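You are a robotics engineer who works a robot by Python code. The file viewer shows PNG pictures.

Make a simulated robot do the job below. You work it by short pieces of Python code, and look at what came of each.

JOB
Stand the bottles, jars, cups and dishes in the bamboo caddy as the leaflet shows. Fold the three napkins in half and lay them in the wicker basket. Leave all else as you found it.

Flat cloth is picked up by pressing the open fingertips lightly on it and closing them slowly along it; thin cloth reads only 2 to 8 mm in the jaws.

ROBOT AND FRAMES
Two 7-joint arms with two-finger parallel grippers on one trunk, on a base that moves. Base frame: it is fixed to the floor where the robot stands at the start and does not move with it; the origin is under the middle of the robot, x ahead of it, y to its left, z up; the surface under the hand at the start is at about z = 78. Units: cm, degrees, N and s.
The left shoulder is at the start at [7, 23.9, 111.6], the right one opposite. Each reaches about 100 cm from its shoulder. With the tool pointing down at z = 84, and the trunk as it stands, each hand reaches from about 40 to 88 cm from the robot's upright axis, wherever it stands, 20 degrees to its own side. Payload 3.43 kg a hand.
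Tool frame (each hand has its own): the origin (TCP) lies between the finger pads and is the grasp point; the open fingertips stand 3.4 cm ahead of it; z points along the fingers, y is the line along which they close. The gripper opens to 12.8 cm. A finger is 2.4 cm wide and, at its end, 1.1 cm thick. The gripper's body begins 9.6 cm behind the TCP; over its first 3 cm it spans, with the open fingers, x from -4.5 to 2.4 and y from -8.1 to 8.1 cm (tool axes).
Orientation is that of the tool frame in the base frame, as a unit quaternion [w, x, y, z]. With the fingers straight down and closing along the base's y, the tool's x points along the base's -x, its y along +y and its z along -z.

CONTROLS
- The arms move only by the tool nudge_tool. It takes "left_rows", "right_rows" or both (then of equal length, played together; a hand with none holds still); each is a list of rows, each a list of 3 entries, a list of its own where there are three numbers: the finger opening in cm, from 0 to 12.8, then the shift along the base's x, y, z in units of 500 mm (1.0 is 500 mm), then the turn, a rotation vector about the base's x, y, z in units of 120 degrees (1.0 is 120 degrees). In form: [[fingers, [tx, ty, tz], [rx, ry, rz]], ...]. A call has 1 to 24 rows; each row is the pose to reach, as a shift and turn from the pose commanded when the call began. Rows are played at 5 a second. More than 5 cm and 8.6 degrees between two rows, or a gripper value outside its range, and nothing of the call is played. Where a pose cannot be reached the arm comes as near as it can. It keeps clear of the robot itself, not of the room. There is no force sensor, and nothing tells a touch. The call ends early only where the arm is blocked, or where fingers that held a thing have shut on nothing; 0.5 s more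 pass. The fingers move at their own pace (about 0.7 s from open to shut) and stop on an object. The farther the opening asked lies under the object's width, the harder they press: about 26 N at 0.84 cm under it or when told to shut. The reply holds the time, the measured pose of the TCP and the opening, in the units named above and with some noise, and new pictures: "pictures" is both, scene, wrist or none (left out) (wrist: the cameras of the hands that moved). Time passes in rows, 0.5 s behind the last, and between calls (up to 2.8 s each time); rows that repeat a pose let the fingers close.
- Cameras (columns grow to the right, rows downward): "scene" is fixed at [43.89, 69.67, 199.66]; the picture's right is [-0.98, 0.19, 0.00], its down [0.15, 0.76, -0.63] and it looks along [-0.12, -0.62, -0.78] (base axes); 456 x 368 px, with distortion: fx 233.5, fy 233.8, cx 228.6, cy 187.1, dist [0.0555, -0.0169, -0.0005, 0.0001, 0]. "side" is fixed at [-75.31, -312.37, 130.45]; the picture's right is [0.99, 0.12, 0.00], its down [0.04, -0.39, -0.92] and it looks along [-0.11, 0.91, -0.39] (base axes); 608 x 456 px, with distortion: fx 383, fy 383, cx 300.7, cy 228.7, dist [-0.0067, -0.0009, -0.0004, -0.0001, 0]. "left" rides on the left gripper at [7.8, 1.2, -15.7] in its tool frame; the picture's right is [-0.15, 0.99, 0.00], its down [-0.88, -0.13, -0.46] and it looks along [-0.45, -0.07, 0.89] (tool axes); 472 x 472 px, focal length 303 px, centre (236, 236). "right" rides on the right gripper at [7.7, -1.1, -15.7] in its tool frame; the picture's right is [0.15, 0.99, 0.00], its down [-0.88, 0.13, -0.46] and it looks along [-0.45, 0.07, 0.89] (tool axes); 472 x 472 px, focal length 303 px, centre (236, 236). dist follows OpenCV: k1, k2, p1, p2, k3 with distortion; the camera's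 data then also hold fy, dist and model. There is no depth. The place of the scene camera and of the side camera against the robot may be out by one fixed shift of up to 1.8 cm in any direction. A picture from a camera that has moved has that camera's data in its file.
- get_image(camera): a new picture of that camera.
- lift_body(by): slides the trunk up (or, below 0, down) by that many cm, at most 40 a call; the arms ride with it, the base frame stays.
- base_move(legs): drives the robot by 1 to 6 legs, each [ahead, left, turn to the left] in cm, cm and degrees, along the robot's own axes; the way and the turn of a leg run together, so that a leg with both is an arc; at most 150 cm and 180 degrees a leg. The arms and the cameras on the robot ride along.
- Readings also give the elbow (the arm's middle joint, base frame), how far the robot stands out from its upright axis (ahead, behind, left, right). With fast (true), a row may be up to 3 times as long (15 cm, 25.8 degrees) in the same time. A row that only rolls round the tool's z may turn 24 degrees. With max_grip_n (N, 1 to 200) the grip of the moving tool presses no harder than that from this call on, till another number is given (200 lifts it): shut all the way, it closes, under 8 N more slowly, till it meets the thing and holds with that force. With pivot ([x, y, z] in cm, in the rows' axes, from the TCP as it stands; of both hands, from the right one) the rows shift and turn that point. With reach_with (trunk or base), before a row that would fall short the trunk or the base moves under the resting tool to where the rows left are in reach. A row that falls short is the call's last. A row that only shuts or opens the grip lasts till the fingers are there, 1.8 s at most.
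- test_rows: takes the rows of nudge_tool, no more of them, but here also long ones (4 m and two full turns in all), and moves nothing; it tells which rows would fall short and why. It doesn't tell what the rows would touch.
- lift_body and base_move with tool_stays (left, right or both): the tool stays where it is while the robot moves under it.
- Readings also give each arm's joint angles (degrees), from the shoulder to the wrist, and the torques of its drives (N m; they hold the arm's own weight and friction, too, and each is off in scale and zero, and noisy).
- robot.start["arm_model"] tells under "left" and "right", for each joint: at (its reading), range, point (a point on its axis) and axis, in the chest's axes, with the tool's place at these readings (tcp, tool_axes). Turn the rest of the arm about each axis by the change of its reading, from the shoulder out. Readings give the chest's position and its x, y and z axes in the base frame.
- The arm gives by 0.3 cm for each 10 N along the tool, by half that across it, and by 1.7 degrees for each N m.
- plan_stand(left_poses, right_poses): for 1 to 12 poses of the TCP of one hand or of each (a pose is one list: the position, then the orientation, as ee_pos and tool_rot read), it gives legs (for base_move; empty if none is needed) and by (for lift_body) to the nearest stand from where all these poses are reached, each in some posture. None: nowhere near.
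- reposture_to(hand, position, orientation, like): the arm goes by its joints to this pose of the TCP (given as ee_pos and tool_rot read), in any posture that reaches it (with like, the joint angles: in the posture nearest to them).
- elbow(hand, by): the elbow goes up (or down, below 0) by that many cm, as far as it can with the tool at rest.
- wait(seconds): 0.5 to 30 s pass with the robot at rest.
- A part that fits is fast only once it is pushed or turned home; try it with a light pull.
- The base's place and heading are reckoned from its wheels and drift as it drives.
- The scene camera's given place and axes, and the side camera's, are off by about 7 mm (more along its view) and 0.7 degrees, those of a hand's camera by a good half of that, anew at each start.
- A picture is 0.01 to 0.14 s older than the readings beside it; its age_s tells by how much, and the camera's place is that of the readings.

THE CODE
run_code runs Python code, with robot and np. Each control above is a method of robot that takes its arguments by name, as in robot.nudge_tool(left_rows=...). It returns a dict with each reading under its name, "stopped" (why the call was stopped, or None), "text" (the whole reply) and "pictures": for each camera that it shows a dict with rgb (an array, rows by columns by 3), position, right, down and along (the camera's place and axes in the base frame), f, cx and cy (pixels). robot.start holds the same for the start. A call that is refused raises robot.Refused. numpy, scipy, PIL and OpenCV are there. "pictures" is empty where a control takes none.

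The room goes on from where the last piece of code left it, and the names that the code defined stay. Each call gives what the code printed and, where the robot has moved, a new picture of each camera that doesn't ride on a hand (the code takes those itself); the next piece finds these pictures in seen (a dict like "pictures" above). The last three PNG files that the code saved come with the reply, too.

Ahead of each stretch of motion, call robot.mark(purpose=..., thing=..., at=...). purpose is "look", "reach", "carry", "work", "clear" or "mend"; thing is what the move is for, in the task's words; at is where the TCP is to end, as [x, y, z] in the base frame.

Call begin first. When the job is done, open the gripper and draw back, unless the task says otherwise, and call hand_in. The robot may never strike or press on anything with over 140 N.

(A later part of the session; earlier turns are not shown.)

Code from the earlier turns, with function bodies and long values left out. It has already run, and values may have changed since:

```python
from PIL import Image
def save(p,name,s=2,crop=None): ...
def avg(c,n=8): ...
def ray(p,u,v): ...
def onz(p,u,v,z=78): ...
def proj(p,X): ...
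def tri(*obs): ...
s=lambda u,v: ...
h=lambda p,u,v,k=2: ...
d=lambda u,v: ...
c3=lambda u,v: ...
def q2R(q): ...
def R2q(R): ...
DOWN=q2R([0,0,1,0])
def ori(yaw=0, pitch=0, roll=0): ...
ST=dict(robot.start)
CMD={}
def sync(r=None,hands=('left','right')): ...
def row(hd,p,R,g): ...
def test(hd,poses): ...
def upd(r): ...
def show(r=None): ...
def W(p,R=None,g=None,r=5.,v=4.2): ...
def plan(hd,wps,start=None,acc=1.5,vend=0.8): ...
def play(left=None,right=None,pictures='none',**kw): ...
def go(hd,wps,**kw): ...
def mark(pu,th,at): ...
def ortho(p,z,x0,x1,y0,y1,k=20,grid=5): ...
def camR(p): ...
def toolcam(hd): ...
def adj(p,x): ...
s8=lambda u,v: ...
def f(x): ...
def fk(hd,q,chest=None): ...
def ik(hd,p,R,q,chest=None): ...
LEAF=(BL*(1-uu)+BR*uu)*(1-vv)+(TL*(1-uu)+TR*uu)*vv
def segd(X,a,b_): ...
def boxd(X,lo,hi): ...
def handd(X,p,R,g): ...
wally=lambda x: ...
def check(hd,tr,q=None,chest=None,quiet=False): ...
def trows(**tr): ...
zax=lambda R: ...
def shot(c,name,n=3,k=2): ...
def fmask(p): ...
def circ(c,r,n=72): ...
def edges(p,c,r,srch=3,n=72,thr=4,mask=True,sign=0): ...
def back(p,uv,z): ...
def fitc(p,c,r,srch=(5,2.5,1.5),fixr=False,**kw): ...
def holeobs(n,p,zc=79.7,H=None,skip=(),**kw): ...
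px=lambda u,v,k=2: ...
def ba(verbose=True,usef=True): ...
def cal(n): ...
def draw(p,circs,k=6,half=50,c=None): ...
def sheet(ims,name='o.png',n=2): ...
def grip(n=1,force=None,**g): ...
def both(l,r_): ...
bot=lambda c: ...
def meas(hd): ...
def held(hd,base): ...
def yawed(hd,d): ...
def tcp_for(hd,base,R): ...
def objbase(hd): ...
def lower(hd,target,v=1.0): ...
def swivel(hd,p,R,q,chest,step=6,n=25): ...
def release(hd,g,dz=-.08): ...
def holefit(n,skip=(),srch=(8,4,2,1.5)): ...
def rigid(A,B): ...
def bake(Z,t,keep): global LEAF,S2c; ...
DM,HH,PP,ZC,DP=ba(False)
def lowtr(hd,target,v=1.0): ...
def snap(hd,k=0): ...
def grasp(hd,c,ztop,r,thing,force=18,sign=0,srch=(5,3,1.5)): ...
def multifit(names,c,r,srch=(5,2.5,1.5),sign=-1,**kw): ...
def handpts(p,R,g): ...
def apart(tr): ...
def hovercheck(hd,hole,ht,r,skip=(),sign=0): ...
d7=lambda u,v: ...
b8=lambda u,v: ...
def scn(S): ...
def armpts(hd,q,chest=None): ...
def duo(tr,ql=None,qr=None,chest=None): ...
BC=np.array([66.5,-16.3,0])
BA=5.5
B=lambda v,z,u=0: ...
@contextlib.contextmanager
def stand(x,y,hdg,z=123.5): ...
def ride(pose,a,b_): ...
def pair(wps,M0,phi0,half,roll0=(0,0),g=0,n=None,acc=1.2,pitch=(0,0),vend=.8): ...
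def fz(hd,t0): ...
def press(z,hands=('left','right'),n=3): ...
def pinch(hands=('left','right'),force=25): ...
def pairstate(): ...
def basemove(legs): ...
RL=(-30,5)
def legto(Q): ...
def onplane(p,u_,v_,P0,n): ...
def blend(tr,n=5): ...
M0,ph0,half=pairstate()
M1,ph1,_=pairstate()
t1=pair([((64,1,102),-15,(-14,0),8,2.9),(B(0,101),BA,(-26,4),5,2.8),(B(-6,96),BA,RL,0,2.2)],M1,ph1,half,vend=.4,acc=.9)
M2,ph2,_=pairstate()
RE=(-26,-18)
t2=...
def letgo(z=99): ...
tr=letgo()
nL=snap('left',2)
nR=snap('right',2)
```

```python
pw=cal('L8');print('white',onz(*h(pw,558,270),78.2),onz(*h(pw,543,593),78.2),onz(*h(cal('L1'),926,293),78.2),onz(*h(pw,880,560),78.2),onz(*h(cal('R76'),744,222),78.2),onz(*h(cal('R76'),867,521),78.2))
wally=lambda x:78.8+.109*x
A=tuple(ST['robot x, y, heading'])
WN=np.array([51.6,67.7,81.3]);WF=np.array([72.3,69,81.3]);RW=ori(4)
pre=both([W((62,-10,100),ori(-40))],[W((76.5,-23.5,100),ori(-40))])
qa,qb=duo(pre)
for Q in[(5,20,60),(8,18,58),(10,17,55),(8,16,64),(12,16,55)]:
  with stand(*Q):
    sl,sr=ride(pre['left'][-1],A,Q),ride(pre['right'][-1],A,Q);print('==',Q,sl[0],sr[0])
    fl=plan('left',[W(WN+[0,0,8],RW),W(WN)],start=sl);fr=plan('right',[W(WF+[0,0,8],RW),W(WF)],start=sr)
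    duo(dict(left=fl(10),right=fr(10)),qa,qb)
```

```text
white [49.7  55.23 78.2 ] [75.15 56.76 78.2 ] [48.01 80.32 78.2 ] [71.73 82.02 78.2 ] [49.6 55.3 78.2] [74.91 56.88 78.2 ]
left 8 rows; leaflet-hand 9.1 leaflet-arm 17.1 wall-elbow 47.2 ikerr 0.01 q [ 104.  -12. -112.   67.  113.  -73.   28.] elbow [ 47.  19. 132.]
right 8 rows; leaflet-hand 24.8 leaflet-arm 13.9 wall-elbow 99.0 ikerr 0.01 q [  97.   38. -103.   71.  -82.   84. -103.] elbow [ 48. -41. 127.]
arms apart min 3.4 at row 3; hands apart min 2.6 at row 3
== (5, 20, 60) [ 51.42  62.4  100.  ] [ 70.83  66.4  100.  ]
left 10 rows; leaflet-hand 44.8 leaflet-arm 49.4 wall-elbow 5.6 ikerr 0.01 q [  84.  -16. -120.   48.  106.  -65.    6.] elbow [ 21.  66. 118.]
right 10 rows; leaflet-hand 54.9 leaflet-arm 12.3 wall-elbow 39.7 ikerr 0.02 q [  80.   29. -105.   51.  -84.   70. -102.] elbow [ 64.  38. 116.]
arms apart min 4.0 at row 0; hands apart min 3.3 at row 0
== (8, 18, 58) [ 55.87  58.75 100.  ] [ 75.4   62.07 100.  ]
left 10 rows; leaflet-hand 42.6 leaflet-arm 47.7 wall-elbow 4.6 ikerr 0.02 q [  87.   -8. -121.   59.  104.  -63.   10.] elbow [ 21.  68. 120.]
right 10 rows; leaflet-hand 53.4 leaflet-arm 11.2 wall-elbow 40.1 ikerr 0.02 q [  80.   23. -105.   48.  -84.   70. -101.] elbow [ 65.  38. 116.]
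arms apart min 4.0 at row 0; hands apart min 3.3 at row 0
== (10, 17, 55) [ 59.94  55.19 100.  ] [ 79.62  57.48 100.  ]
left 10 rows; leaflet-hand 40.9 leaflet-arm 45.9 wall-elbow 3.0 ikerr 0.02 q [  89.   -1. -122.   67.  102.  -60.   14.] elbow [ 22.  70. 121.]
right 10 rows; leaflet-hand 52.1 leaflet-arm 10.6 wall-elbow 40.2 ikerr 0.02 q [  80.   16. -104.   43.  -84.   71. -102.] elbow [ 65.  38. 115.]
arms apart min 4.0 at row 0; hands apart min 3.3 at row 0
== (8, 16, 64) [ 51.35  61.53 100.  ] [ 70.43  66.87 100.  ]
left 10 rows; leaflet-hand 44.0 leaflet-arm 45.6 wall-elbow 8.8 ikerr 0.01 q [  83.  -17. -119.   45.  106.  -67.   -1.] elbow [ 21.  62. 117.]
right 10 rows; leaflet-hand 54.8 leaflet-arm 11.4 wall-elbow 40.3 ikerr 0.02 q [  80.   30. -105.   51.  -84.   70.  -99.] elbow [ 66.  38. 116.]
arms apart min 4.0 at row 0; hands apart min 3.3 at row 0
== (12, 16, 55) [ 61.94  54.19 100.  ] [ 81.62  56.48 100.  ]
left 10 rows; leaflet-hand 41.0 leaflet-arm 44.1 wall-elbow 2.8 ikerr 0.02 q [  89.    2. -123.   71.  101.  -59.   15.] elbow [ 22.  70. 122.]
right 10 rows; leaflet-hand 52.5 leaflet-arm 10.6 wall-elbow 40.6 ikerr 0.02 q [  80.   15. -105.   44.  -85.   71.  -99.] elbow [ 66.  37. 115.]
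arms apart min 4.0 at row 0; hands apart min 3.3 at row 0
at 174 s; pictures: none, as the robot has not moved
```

```python
Q=(6,17.5,61)
pre=both([W((58.5,-8,100),ori(-57))],[W((69.5,-26.5,100),ori(-57))])
qa,qb=duo(pre);el=fk('left',qa)[2][3]
def ridecheck(A,Q,poses,el):
    m=[99,99,99,99]
    for f_ in np.linspace(0,1,21):
        Bq=np.array(A)*(1-f_)+np.array(Q)*f_
        for ps in poses:
            pz=ride(ps,A,Bq);X=handpts(*pz);m[0]=min(m[0],(91.7-X[:,0]-.105*X[:,1]).min());m[1]=min(m[1],(wally(X[:,0])-X[:,1]).min());m[3]=min(m[3],handd(LEAF,*pz))
        e=ride((el,DOWN,0),A,Bq)[0];m[2]=min(m[2],wally(e[0])-e[1]-8)
    print('far wall %.1f left wall %.1f elbow %.1f leaflet %.1f'%tuple(m))
ridecheck(A,Q,[pre['left'][-1],pre['right'][-1]],el)
with stand(*Q):
    sl,sr=ride(pre['left'][-1],A,Q),ride(pre['right'][-1],A,Q);print('==',Q,sl[0],sr[0])
    fl=plan('left',[W(WN+[0,0,8],RW),W(WN)],start=sl);fr=plan('right',[W(WF+[0,0,8],RW),W(WF)],start=sr)
    duo(dict(left=fl(10),right=fr(10)),qa,qb)
trows(**pre)
```

```text
left 10 rows; leaflet-hand 8.9 leaflet-arm 16.9 wall-elbow 46.9 ikerr 0.02 q [ 105.   -8. -111.   79.  110.  -71.   18.] elbow [ 47.  22. 133.]
right 10 rows; leaflet-hand 18.1 leaflet-arm 13.9 wall-elbow 99.0 ikerr 0.01 q [ 100.   49. -105.   89.  -84.   83.  -79.] elbow [ 43. -47. 128.]
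arms apart min 3.1 at row 3; hands apart min 2.2 at row 3
far wall 3.3 left wall 16.6 elbow 5.8 leaflet 9.6
== (6, 17.5, 61) [ 48.05  58.94 100.  ] [ 69.53  57.57 100.  ]
left 10 rows; leaflet-hand 41.3 leaflet-arm 46.3 wall-elbow 6.0 ikerr 0.01 q [  84.  -15. -119.   46.  106.  -66.    2.] elbow [ 21.  64. 118.]
right 10 rows; leaflet-hand 47.8 leaflet-arm 11.5 wall-elbow 39.6 ikerr 0.01 q [  80.   27. -105.   46.  -83.   70. -103.] elbow [ 64.  38. 116.]
arms apart min 4.7 at row 5; hands apart min 4.2 at row 6
every row is in reach
at 174 s; pictures: scene, side
```

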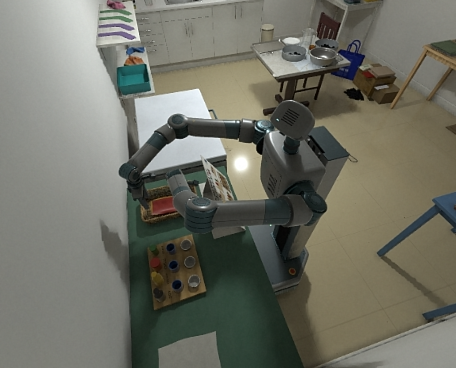

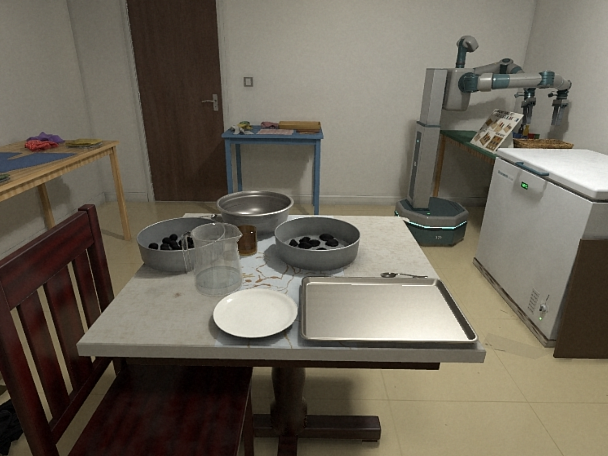

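```python
pre=both([W((58.5,-8,100),ori(-57))],[W((77,-20,99.5),ori(-30),r=8),W((69.5,-26.5,100),ori(-57))]);duo(pre)
mark('reach','white napkin',[69.5,57.6,100]);play(**pre)
basemove(legto(Q));show()
nL=snap('left',2);nR=snap('right',2)
Image.fromarray(np.hstack([ortho(cal(nL),78.2,42,82,48,88,14),ortho(cal(nR),78.2,42,82,48,88,14)])).save('c.png')
```

```text
left 10 rows; leaflet-hand 8.9 leaflet-arm 16.9 wall-elbow 46.9 ikerr 0.02 q [ 105.   -8. -111.   79.  110.  -71.   18.] elbow [ 47.  22. 133.]
right 10 rows; leaflet-hand 18.1 leaflet-arm 13.9 wall-elbow 99.0 ikerr 0.01 q [ 100.   49. -105.   89.  -84.   83.  -79.] elbow [ 43. -47. 128.]
arms apart min 4.3 at row 0; hands apart min 3.7 at row 0
left at [58.53, -8.14, 99.94] err [ 0.03 -0.14 -0.06] 0.2 open 5.96 elbow [47.0, 22.5, 133.7] chest z 123.4 t 176.3
right at [69.46, -26.53, 100.0] err [-0.04 -0.03  0.  ] 0.5 open 6.0 elbow [42.6, -47.6, 127.8] chest z 123.4 t 176.3
None [6.12, 17.11, 61.3] [15.8, 66.2, 133.7] [71.4, 23.5, 127.8] 5.96 6.0
t 179.7 stopped None
  left [47.59, 58.76, 99.96] [-0.001, 0.006, 1.0, 0.0] open 5.96 elbow [15.8, 66.2, 133.7] q [105.8, -8.0, -111.1, 79.2, 110.5, -71.1, 18.8]
  right [69.0, 57.49, 99.96] [0.0, 0.007, 1.0, 0.003] open 6.0 elbow [71.4, 23.5, 127.8] q [99.8, 49.3, -104.6, 89.8, -83.9, 82.4, -78.7]
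  chest [6.45, 17.54, 123.39] base [6.12, 17.11, 61.3] out [72.0, 30.0, 30.0, 63.0]
at 180 s; pictures: scene, side, L84.png, R85.png, c.png
```

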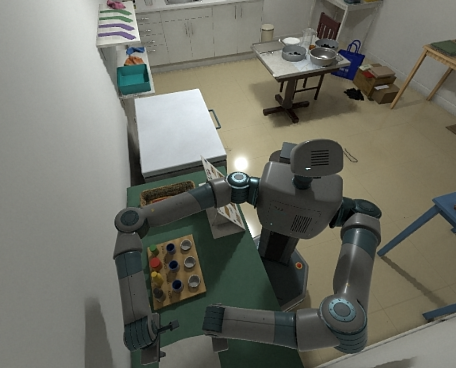

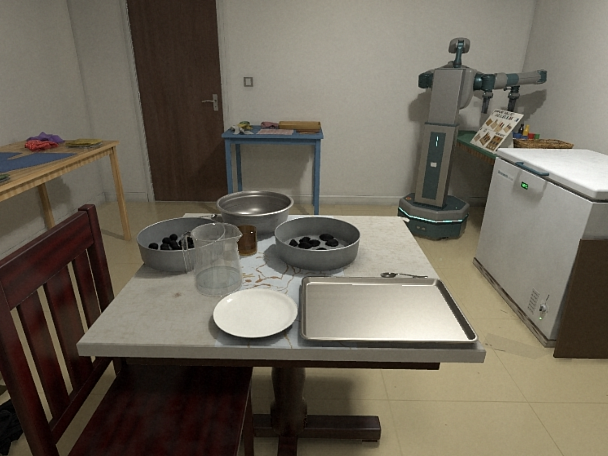

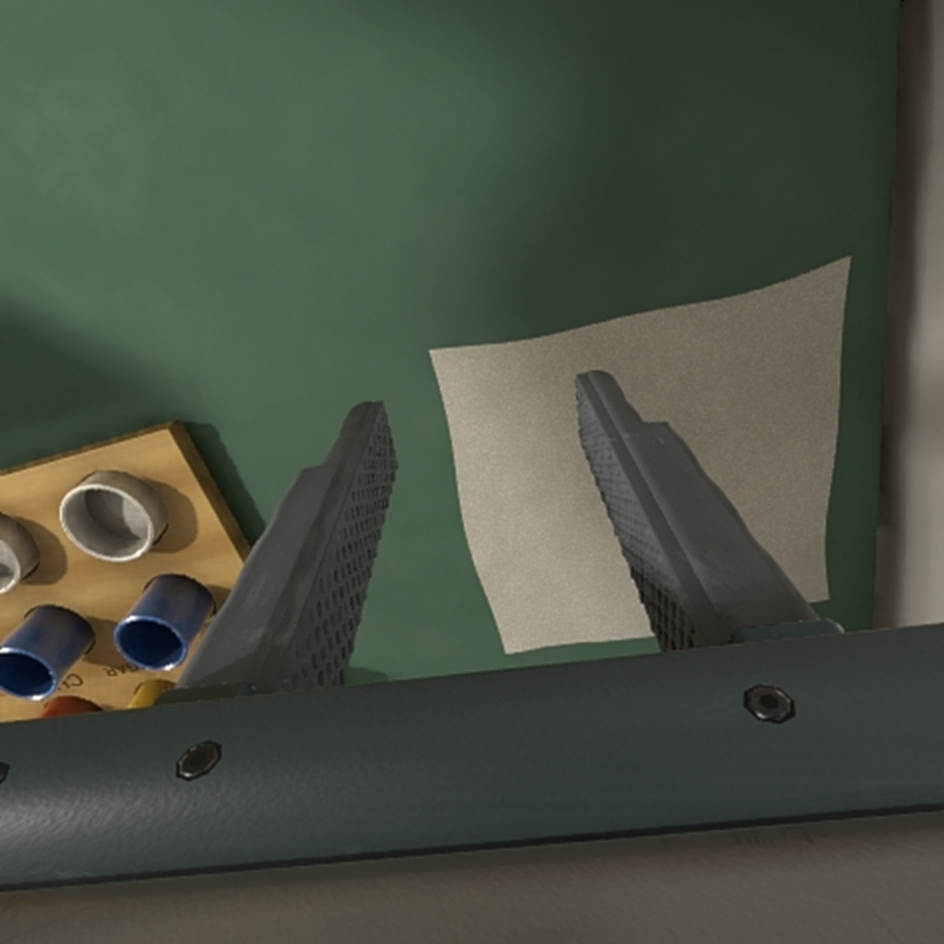

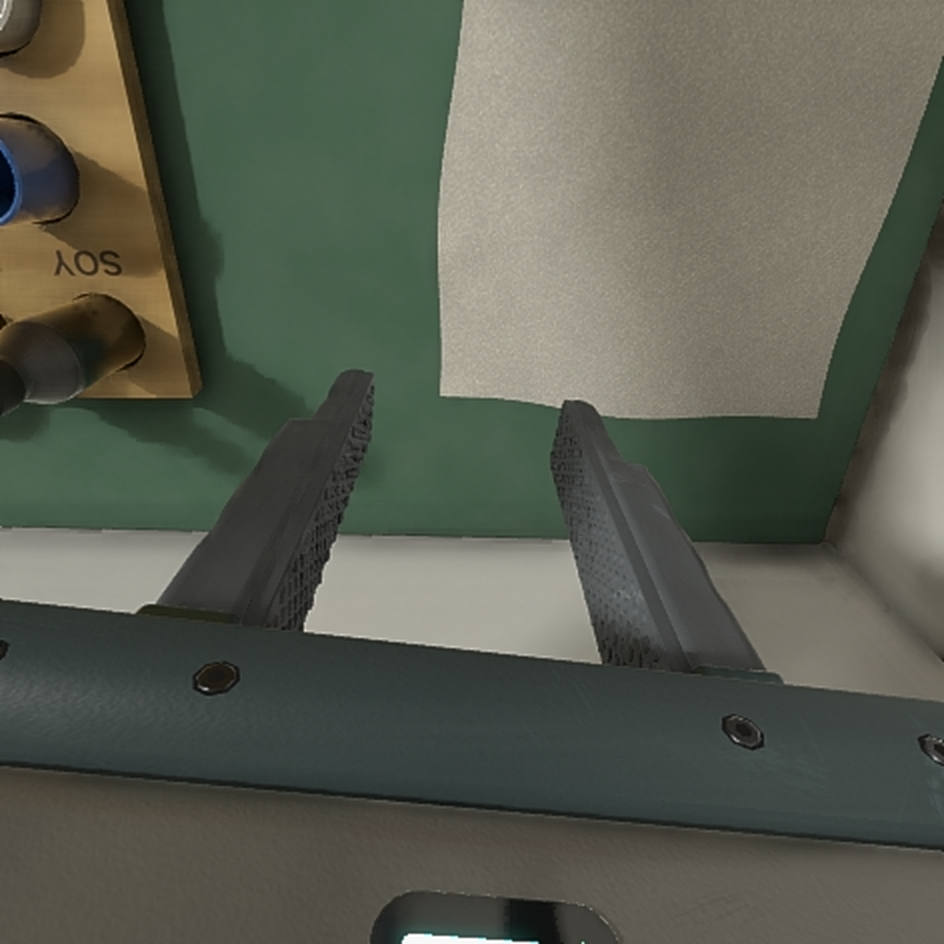

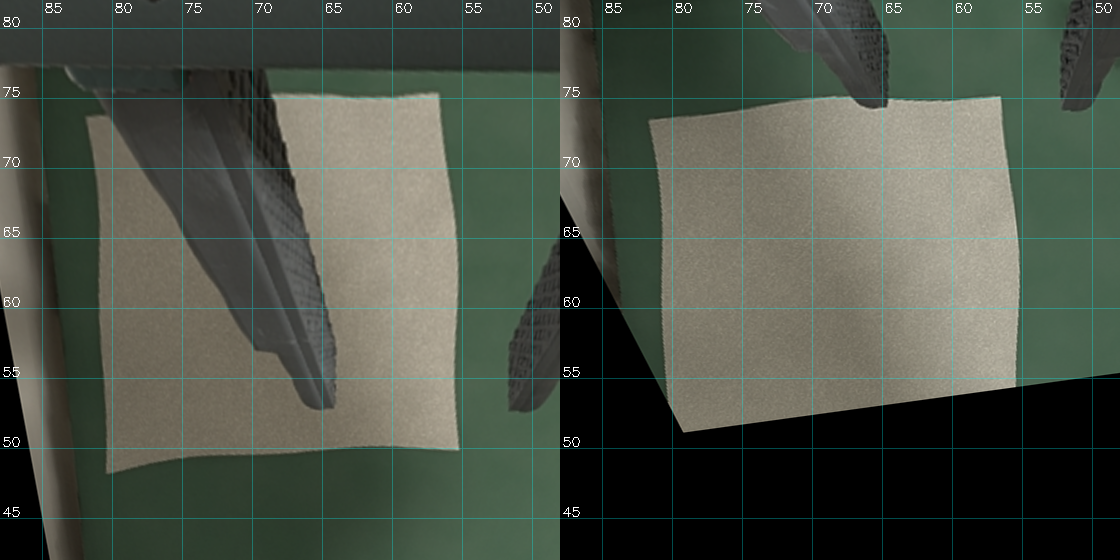

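```python
WN=np.array([51.8,67.95,81.3]);WF=np.array([72.85,68.9,81.3]);RW=ori(2.6)
f=lambda P_,hd:plan(hd,[W(P_+[0,0,7],RW,r=5),W(P_+[0,0,2.5],v=2.5,r=1),W(P_+[0,0,.8],v=1,r=.2),W(P_,v=.45)],vend=.3)
fl,fr=f(WN,'left'),f(WF,'right');n=max(len(fl()),len(fr()));tr=dict(left=fl(n),right=fr(n))
duo(tr);txt=robot.test_rows(**{k+'_rows':[row(k,*x) for x in v] for k,v in tr.items()})['text'];print(txt)
if 'every row is in reach' in txt:
    mark('reach','white napkin',WF);play(**tr)
    nL=snap('left',2);nR=snap('right',2)
```

```text
left 10 rows; leaflet-hand 41.3 leaflet-arm 46.2 wall-elbow 6.3 ikerr 0.01 q [  83.  -16. -119.   43.  106.  -67.   -1.] elbow [ 21.  63. 117.]
right 10 rows; leaflet-hand 47.7 leaflet-arm 11.2 wall-elbow 39.6 ikerr 0.01 q [  80.   26. -104.   45.  -83.   71. -103.] elbow [ 64.  38. 116.]
arms apart min 5.0 at row 3; hands apart min 4.5 at row 3
every row is in reach
left at [51.81, 67.91, 81.64] err [ 0.01 -0.04  0.34] 0.4 open 5.96 elbow [20.3, 62.8, 117.6] chest z 123.44 t 182.1
right at [72.84, 68.83, 81.54] err [-0.01 -0.07  0.24] 0.3 open 6.0 elbow [63.9, 37.5, 116.0] chest z 123.44 t 182.1
at 182 s; pictures: scene, side, L86.png, R87.png
```

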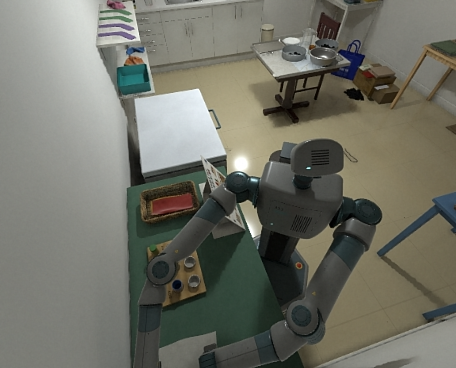

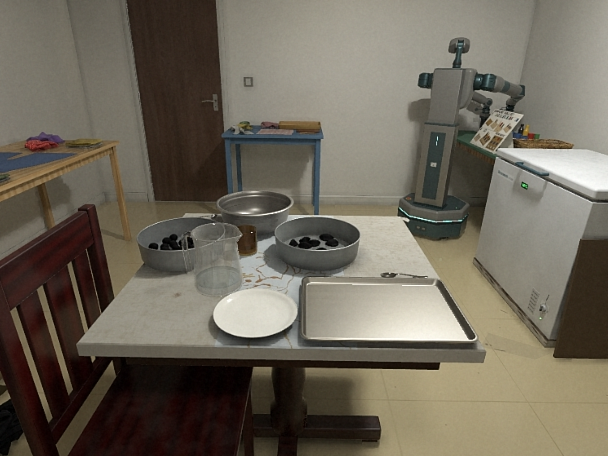

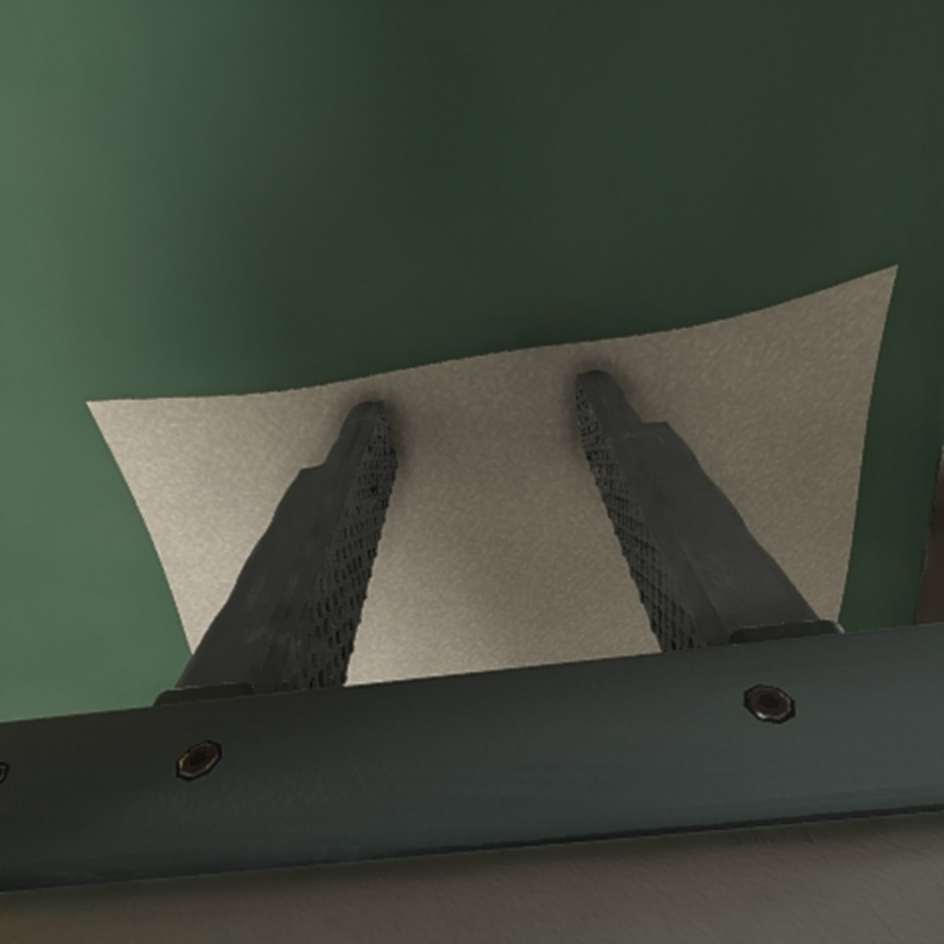

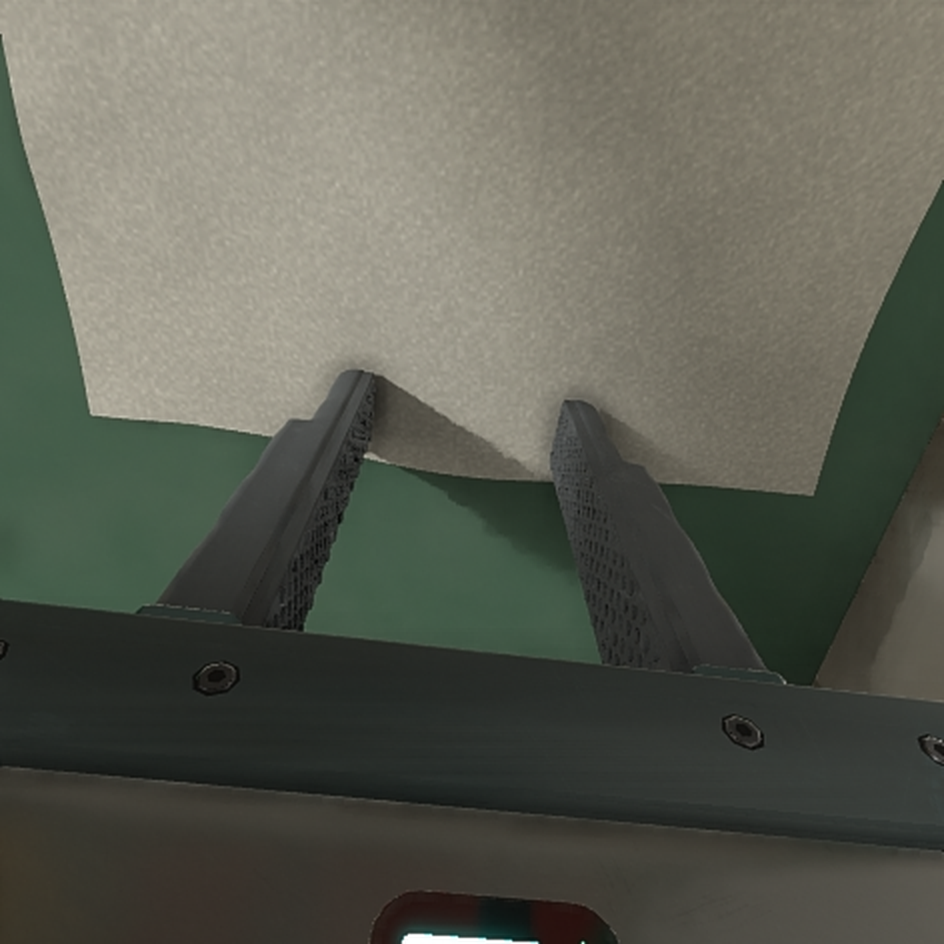

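```python
mark('work','white napkin',WF);pinch()
nL=snap('left',2);nR=snap('right',2)
pl,pr=cal(nL),cal(nR)
M0,ph0,half=pairstate();print(M0,ph0,half)
t0=pair([(M0+[-.5,-1.5,14.5],ph0,(0,0),5,2.2),((58.3,58,108),0,(0,0),10,2.6)],M0,ph0,half)
qa,qb=duo(t0);trows(**t0)
A=tuple(ST['robot x, y, heading']);Q=(.5,3,5.5)
ridecheck(A,Q,[t0['left'][-1],t0['right'][-1]],fk('left',qa)[2][3])
with stand(*Q):
    M1=ride((np.array([58.3,58,108.]),DOWN,0),A,Q)[0];ph1=Q[2]-A[2];print(M1,ph1)
    t1=pair([(B(-3,104),-10,(-24,4),6,2.8),(B(-5.3,96.5),BA,RL,0,2.2)],M1,ph1,half,vend=.4,acc=.9);duo(t1,qa,qb)
```

```text
left at [51.84, 67.98, 81.64] err [0.04 0.03 0.34] 0.3 open 0.26 elbow [20.3, 62.8, 117.5] chest z 123.42 t 191.0
right at [72.89, 68.89, 81.54] err [ 0.04 -0.01  0.24] 0.3 open 0.34 elbow [63.8, 37.7, 115.9] chest z 123.42 t 191.0
[62.32 68.43 81.3 ] 2.5840418563568655 10.535713075060462
left 14 rows; leaflet-hand 41.5 leaflet-arm 47.0 wall-elbow 6.8 ikerr 0.02 q [ 111.   -7. -106.   77.  115.  -77.   18.] elbow [ 15.  65. 138.]
right 14 rows; leaflet-hand 48.6 leaflet-arm 11.3 wall-elbow 40.1 ikerr 0.02 q [ 105.   47. -101.   86.  -80.   91.  -81.] elbow [ 71.  24. 131.]
arms apart min 5.2 at row 12; hands apart min 4.6 at row 9
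every row is in reach
far wall 3.7 left wall 17.5 elbow 7.2 leaflet 13.8
[ 63.64 -17.17 108.  ] -55.8
left 16 rows; leaflet-hand 3.5 leaflet-arm 11.5 wall-elbow 52.0 ikerr 0.02 q [ 102.  -11. -117.   82.  111.  -33.   84.] elbow [ 47.  20. 131.]
right 16 rows; leaflet-hand 22.0 leaflet-arm 12.5 wall-elbow 99.0 ikerr 0.02 q [  91.   36.  -98.   66.  -82.   81. -151.] elbow [ 48. -39. 124.]
arms apart min 5.1 at row 3; hands apart min 4.6 at row 3
at 191 s; pictures: scene, side, L88.png, R89.png
```

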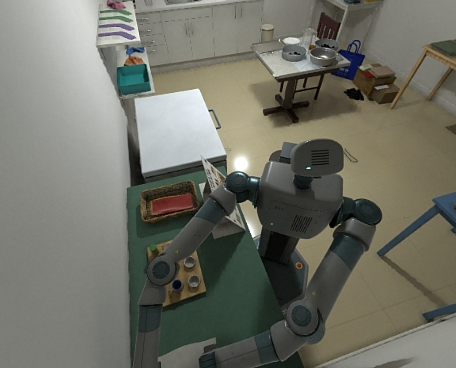

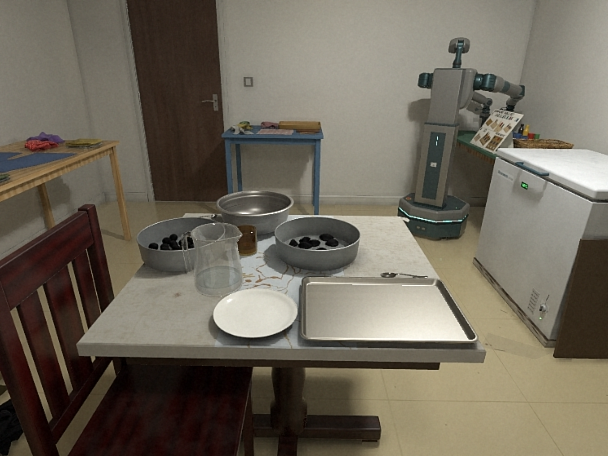

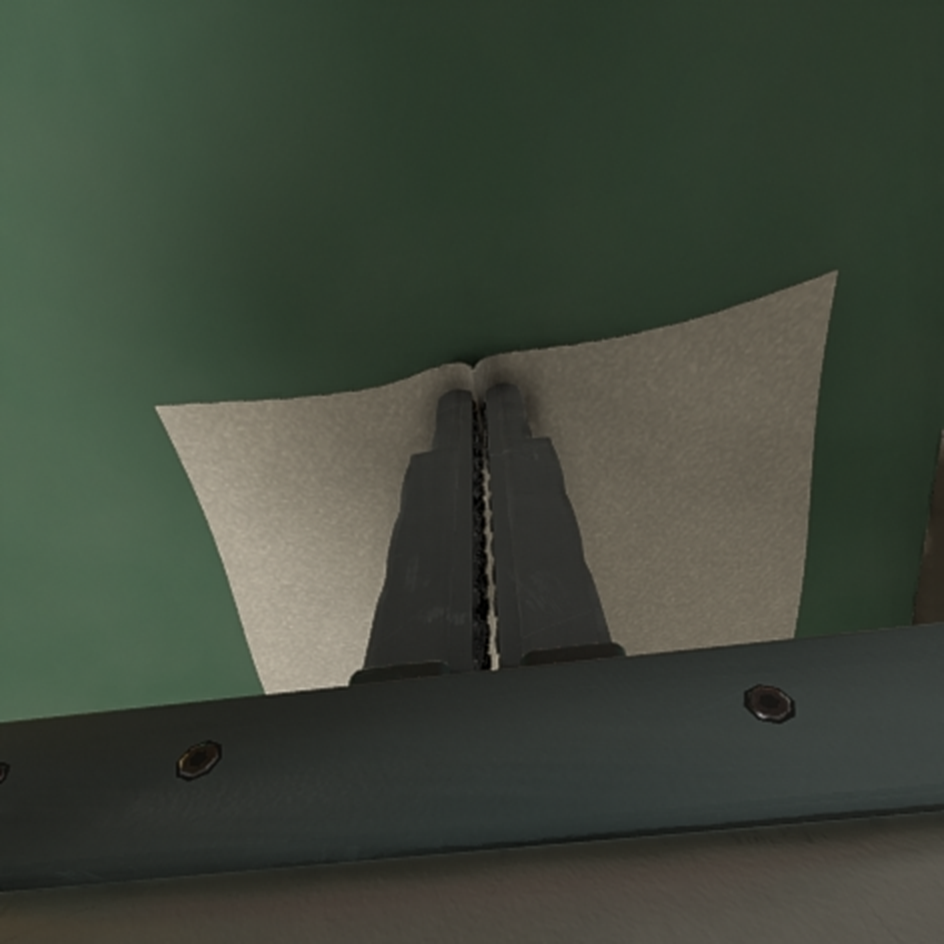

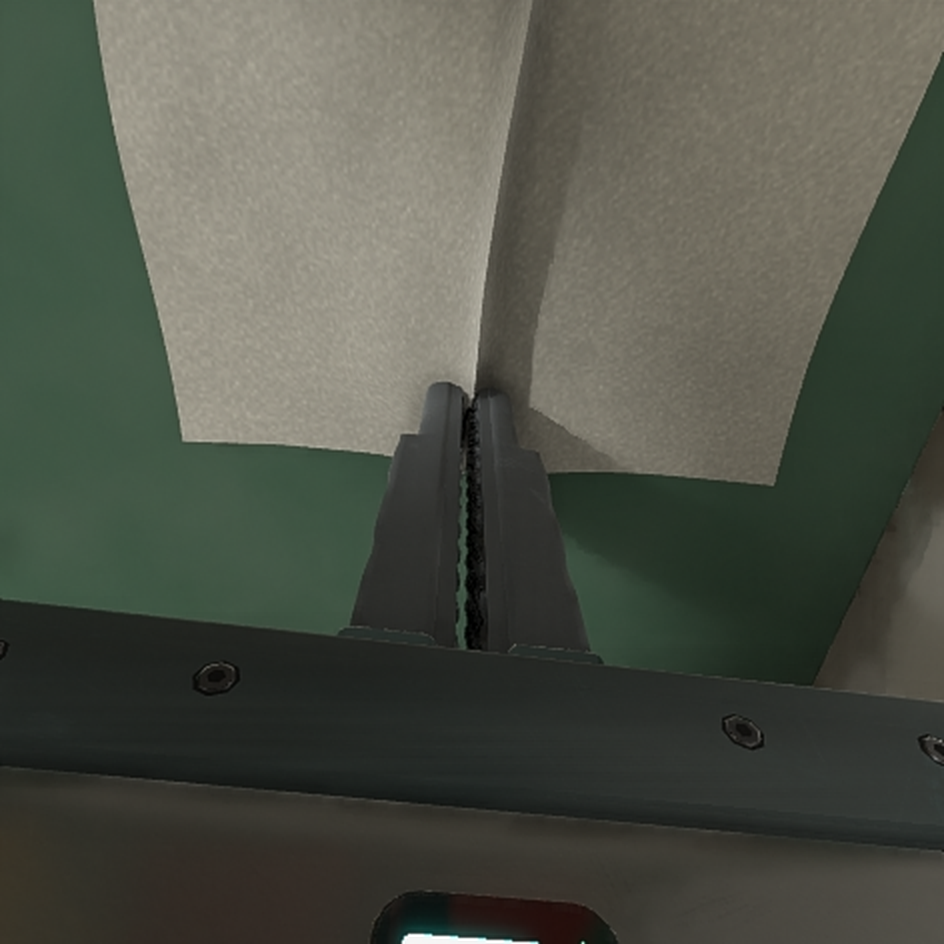

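```python
mark('work','white napkin',t0['right'][-1][0]);play(**t0)
nL=snap('left',2);nR=snap('right',2)
```

```text
left at [47.76, 57.97, 108.06] err [-0.   -0.03  0.06] 0.4 open 0.24 elbow [14.8, 65.3, 138.0] chest z 123.43 t 195.0
right at [68.88, 57.9, 108.01] err [ 0.04 -0.1   0.01] 0.3 open 0.21 elbow [70.9, 23.7, 131.0] chest z 123.43 t 195.0
at 196 s; pictures: scene, side, L90.png, R91.png
```

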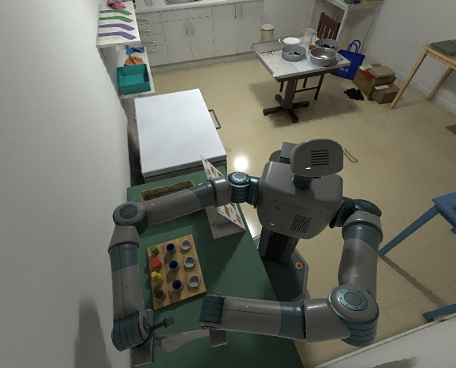

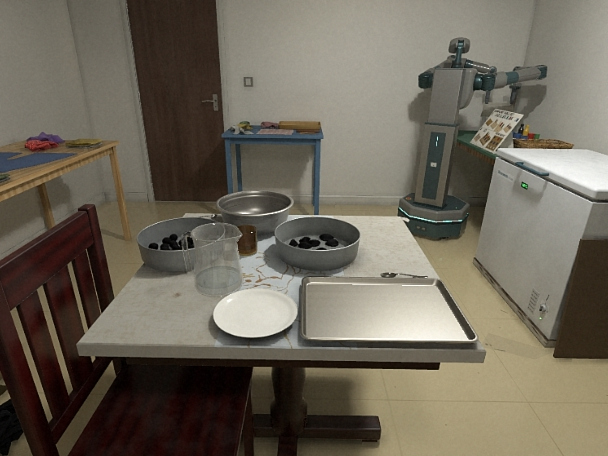

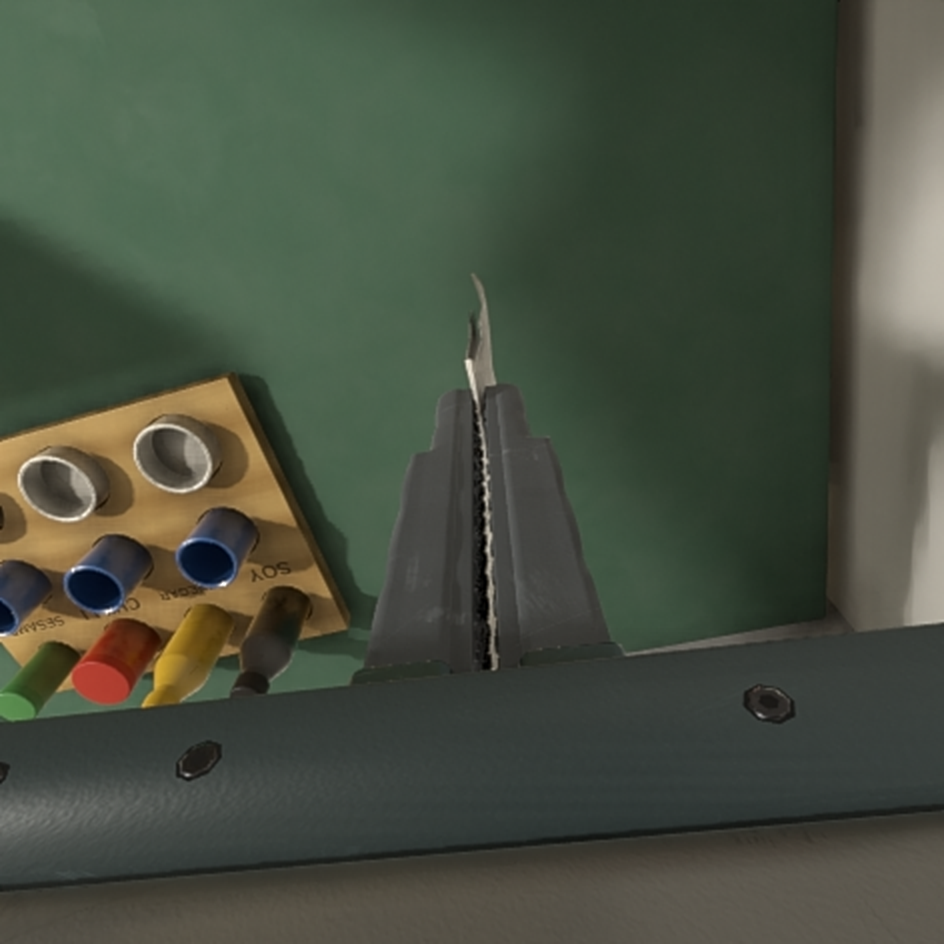

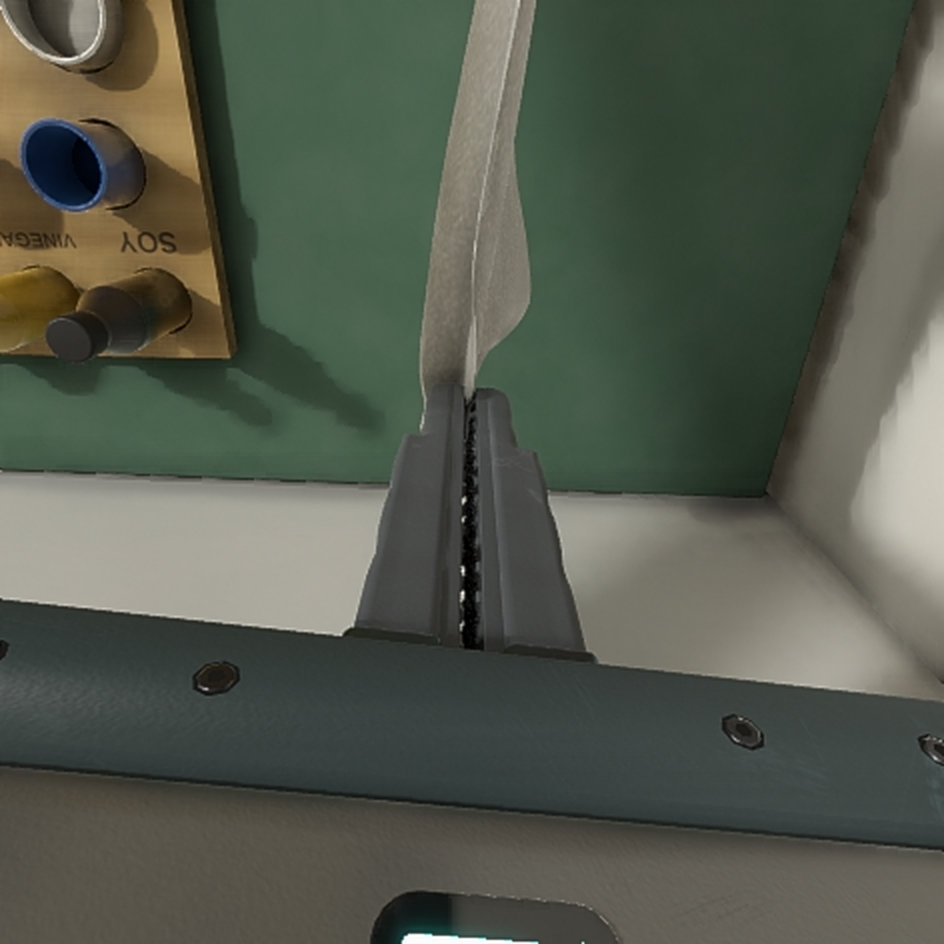

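```python
mark('carry','white napkin',[69.5,-26,108]);basemove(legto(Q))
M1,ph1,_=pairstate();print(M1,ph1)
t1=pair([(B(-3,104),-10,(-24,4),6,2.8),(B(-5.5,96.5),BA,RL,0,2.2)],M1,ph1,half,vend=.4,acc=.9);duo(t1)
txt=robot.test_rows(**{k+'_rows':[row(k,*x) for x in v] for k,v in t1.items()})['text'];print(txt)
if 'every row is in reach' in txt and not ST['stopped']:
    mark('carry','white napkin',t1['right'][-1][0]);play(**t1)
nL=snap('left',2);nR=snap('right',2)
```

```text
None [0.76, 3.65, 4.3] [45.8, 22.2, 138.1] [41.6, -47.3, 131.1] 0.24 0.21
[ 63.35 -18.17 107.97] -56.99799494523479
left 16 rows; leaflet-hand 3.5 leaflet-arm 11.5 wall-elbow 52.0 ikerr 0.02 q [ 103.  -10. -118.   83.  111.  -32.   85.] elbow [ 48.  20. 131.]
right 16 rows; leaflet-hand 21.5 leaflet-arm 12.3 wall-elbow 99.0 ikerr 0.02 q [  91.   35.  -98.   65.  -82.   81. -152.] elbow [ 48. -39. 124.]
arms apart min 5.1 at row 3; hands apart min 4.6 at row 2
every row is in reach
left at [56.33, -21.14, 96.07] err [-0.05 -0.05  0.03] 0.3 open 0.24 elbow [47.3, 20.4, 131.4] chest z 123.35 t 202.7
right at [77.43, -21.1, 96.49] err [-0.11 -0.04  0.  ] 0.2 open 0.21 elbow [47.6, -39.4, 124.0] chest z 123.35 t 202.7
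at 204 s; pictures: scene, side, L92.png, R93.png
```

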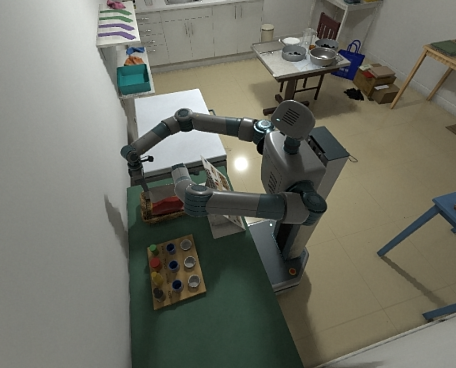

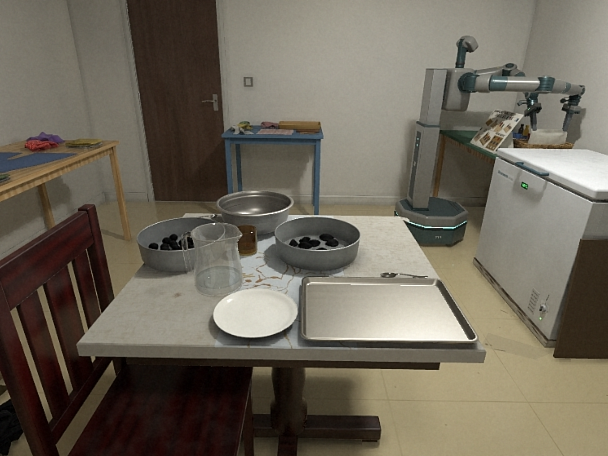

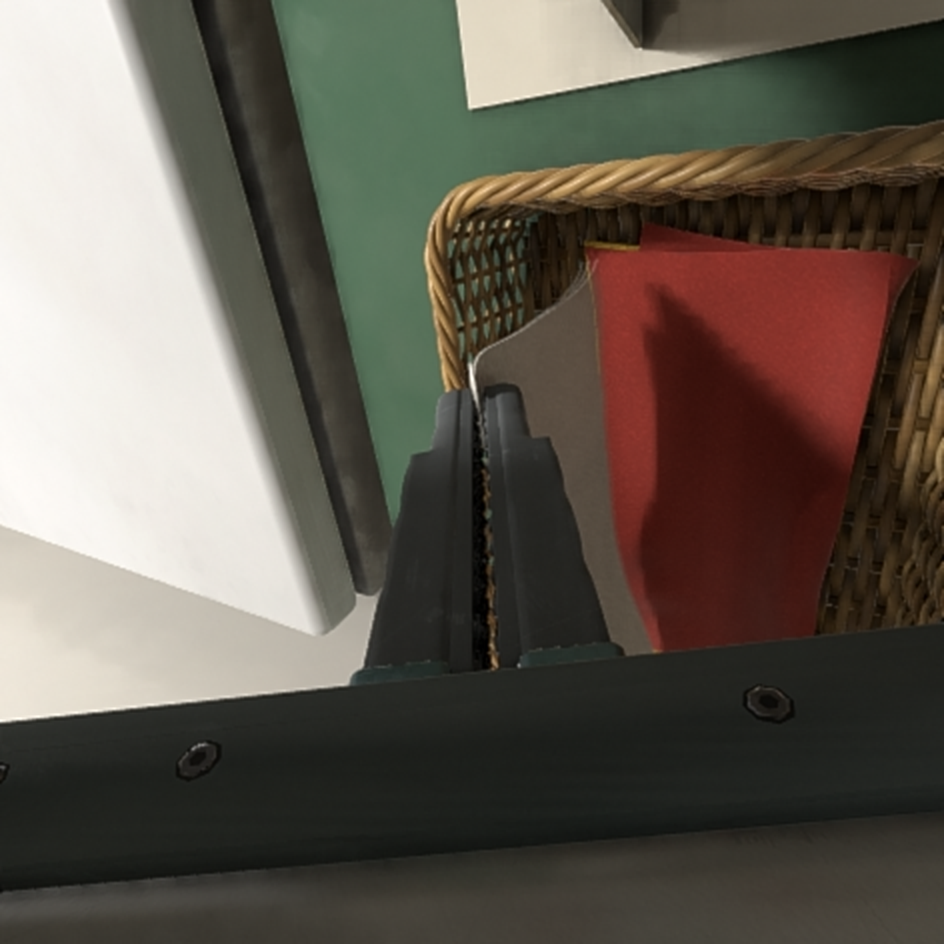

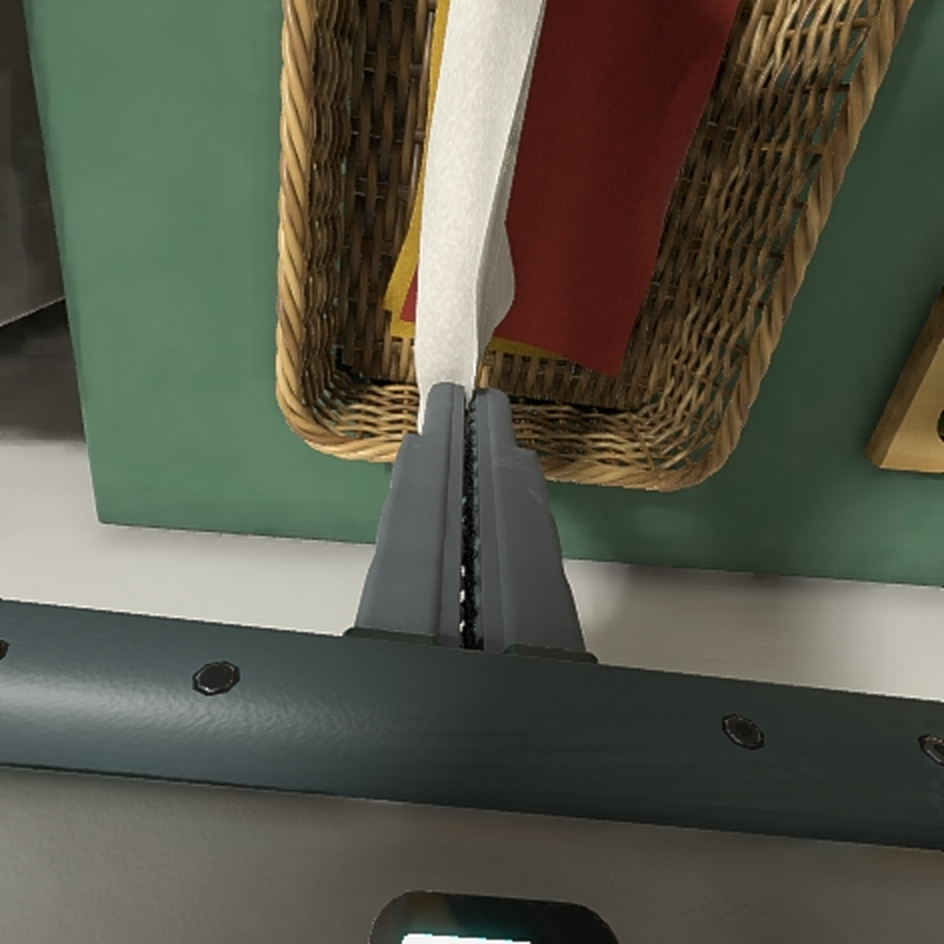

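```python
dr=onz(*h(cal(nL),470,108),78.4)-onz(*h(cal('L79'),483,117),78.4);dr2=onz(*h(cal(nR),101,522),78.1)-onz(*h(cal('R61'),132,542),78.1);print(dr,dr2)
dr[2]=0;dr=np.clip(dr,-1,1);BC=BC+dr
M2,ph2,_=pairstate();RE=(-26,-18)
t2=pair([(B(-6.7,94.1),BA,RL,1,1.2),(B(-4.2,91.9),BA,(-30,0),2,1.3),(B(.7,87.4),BA,(-28,-11),2,1.5),(B(3.7,85.0),BA,RE,0,1.3)],M2,ph2,half,roll0=RL,vend=.4,acc=.6)
duo(t2);trows(**t2)
mark('carry','white napkin',t2['right'][-1][0]);play(**t2)
nL=snap('left',2);nR=snap('right',2)
```

```text
[-0.5 -0.4  0. ] [-0.69 -1.31  0.  ]
left 13 rows; leaflet-hand 2.8 leaflet-arm 6.8 wall-elbow 52.8 ikerr 0.02 q [  98.   -6. -130.   90.  100.  -23.   91.] elbow [ 49.  23. 127.]
right 13 rows; leaflet-hand 23.8 leaflet-arm 7.7 wall-elbow 99.0 ikerr 0.02 q [  86.   15. -110.   60.  -96.   82. -134.] elbow [ 52. -25. 119.]
arms apart min 4.8 at row 12; hands apart min 4.6 at row 12
every row is in reach
left at [54.92, -12.62, 84.7] err [-0.1  -0.08  0.04] 0.1 open 0.24 elbow [48.5, 24.5, 126.3] chest z 123.4 t 206.9
right at [75.92, -11.01, 84.83] err [-0.11 -0.05 -0.  ] 0.2 open 0.21 elbow [51.7, -25.7, 119.1] chest z 123.4 t 206.9
at 207 s; pictures: scene, side, L94.png, R95.png
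```

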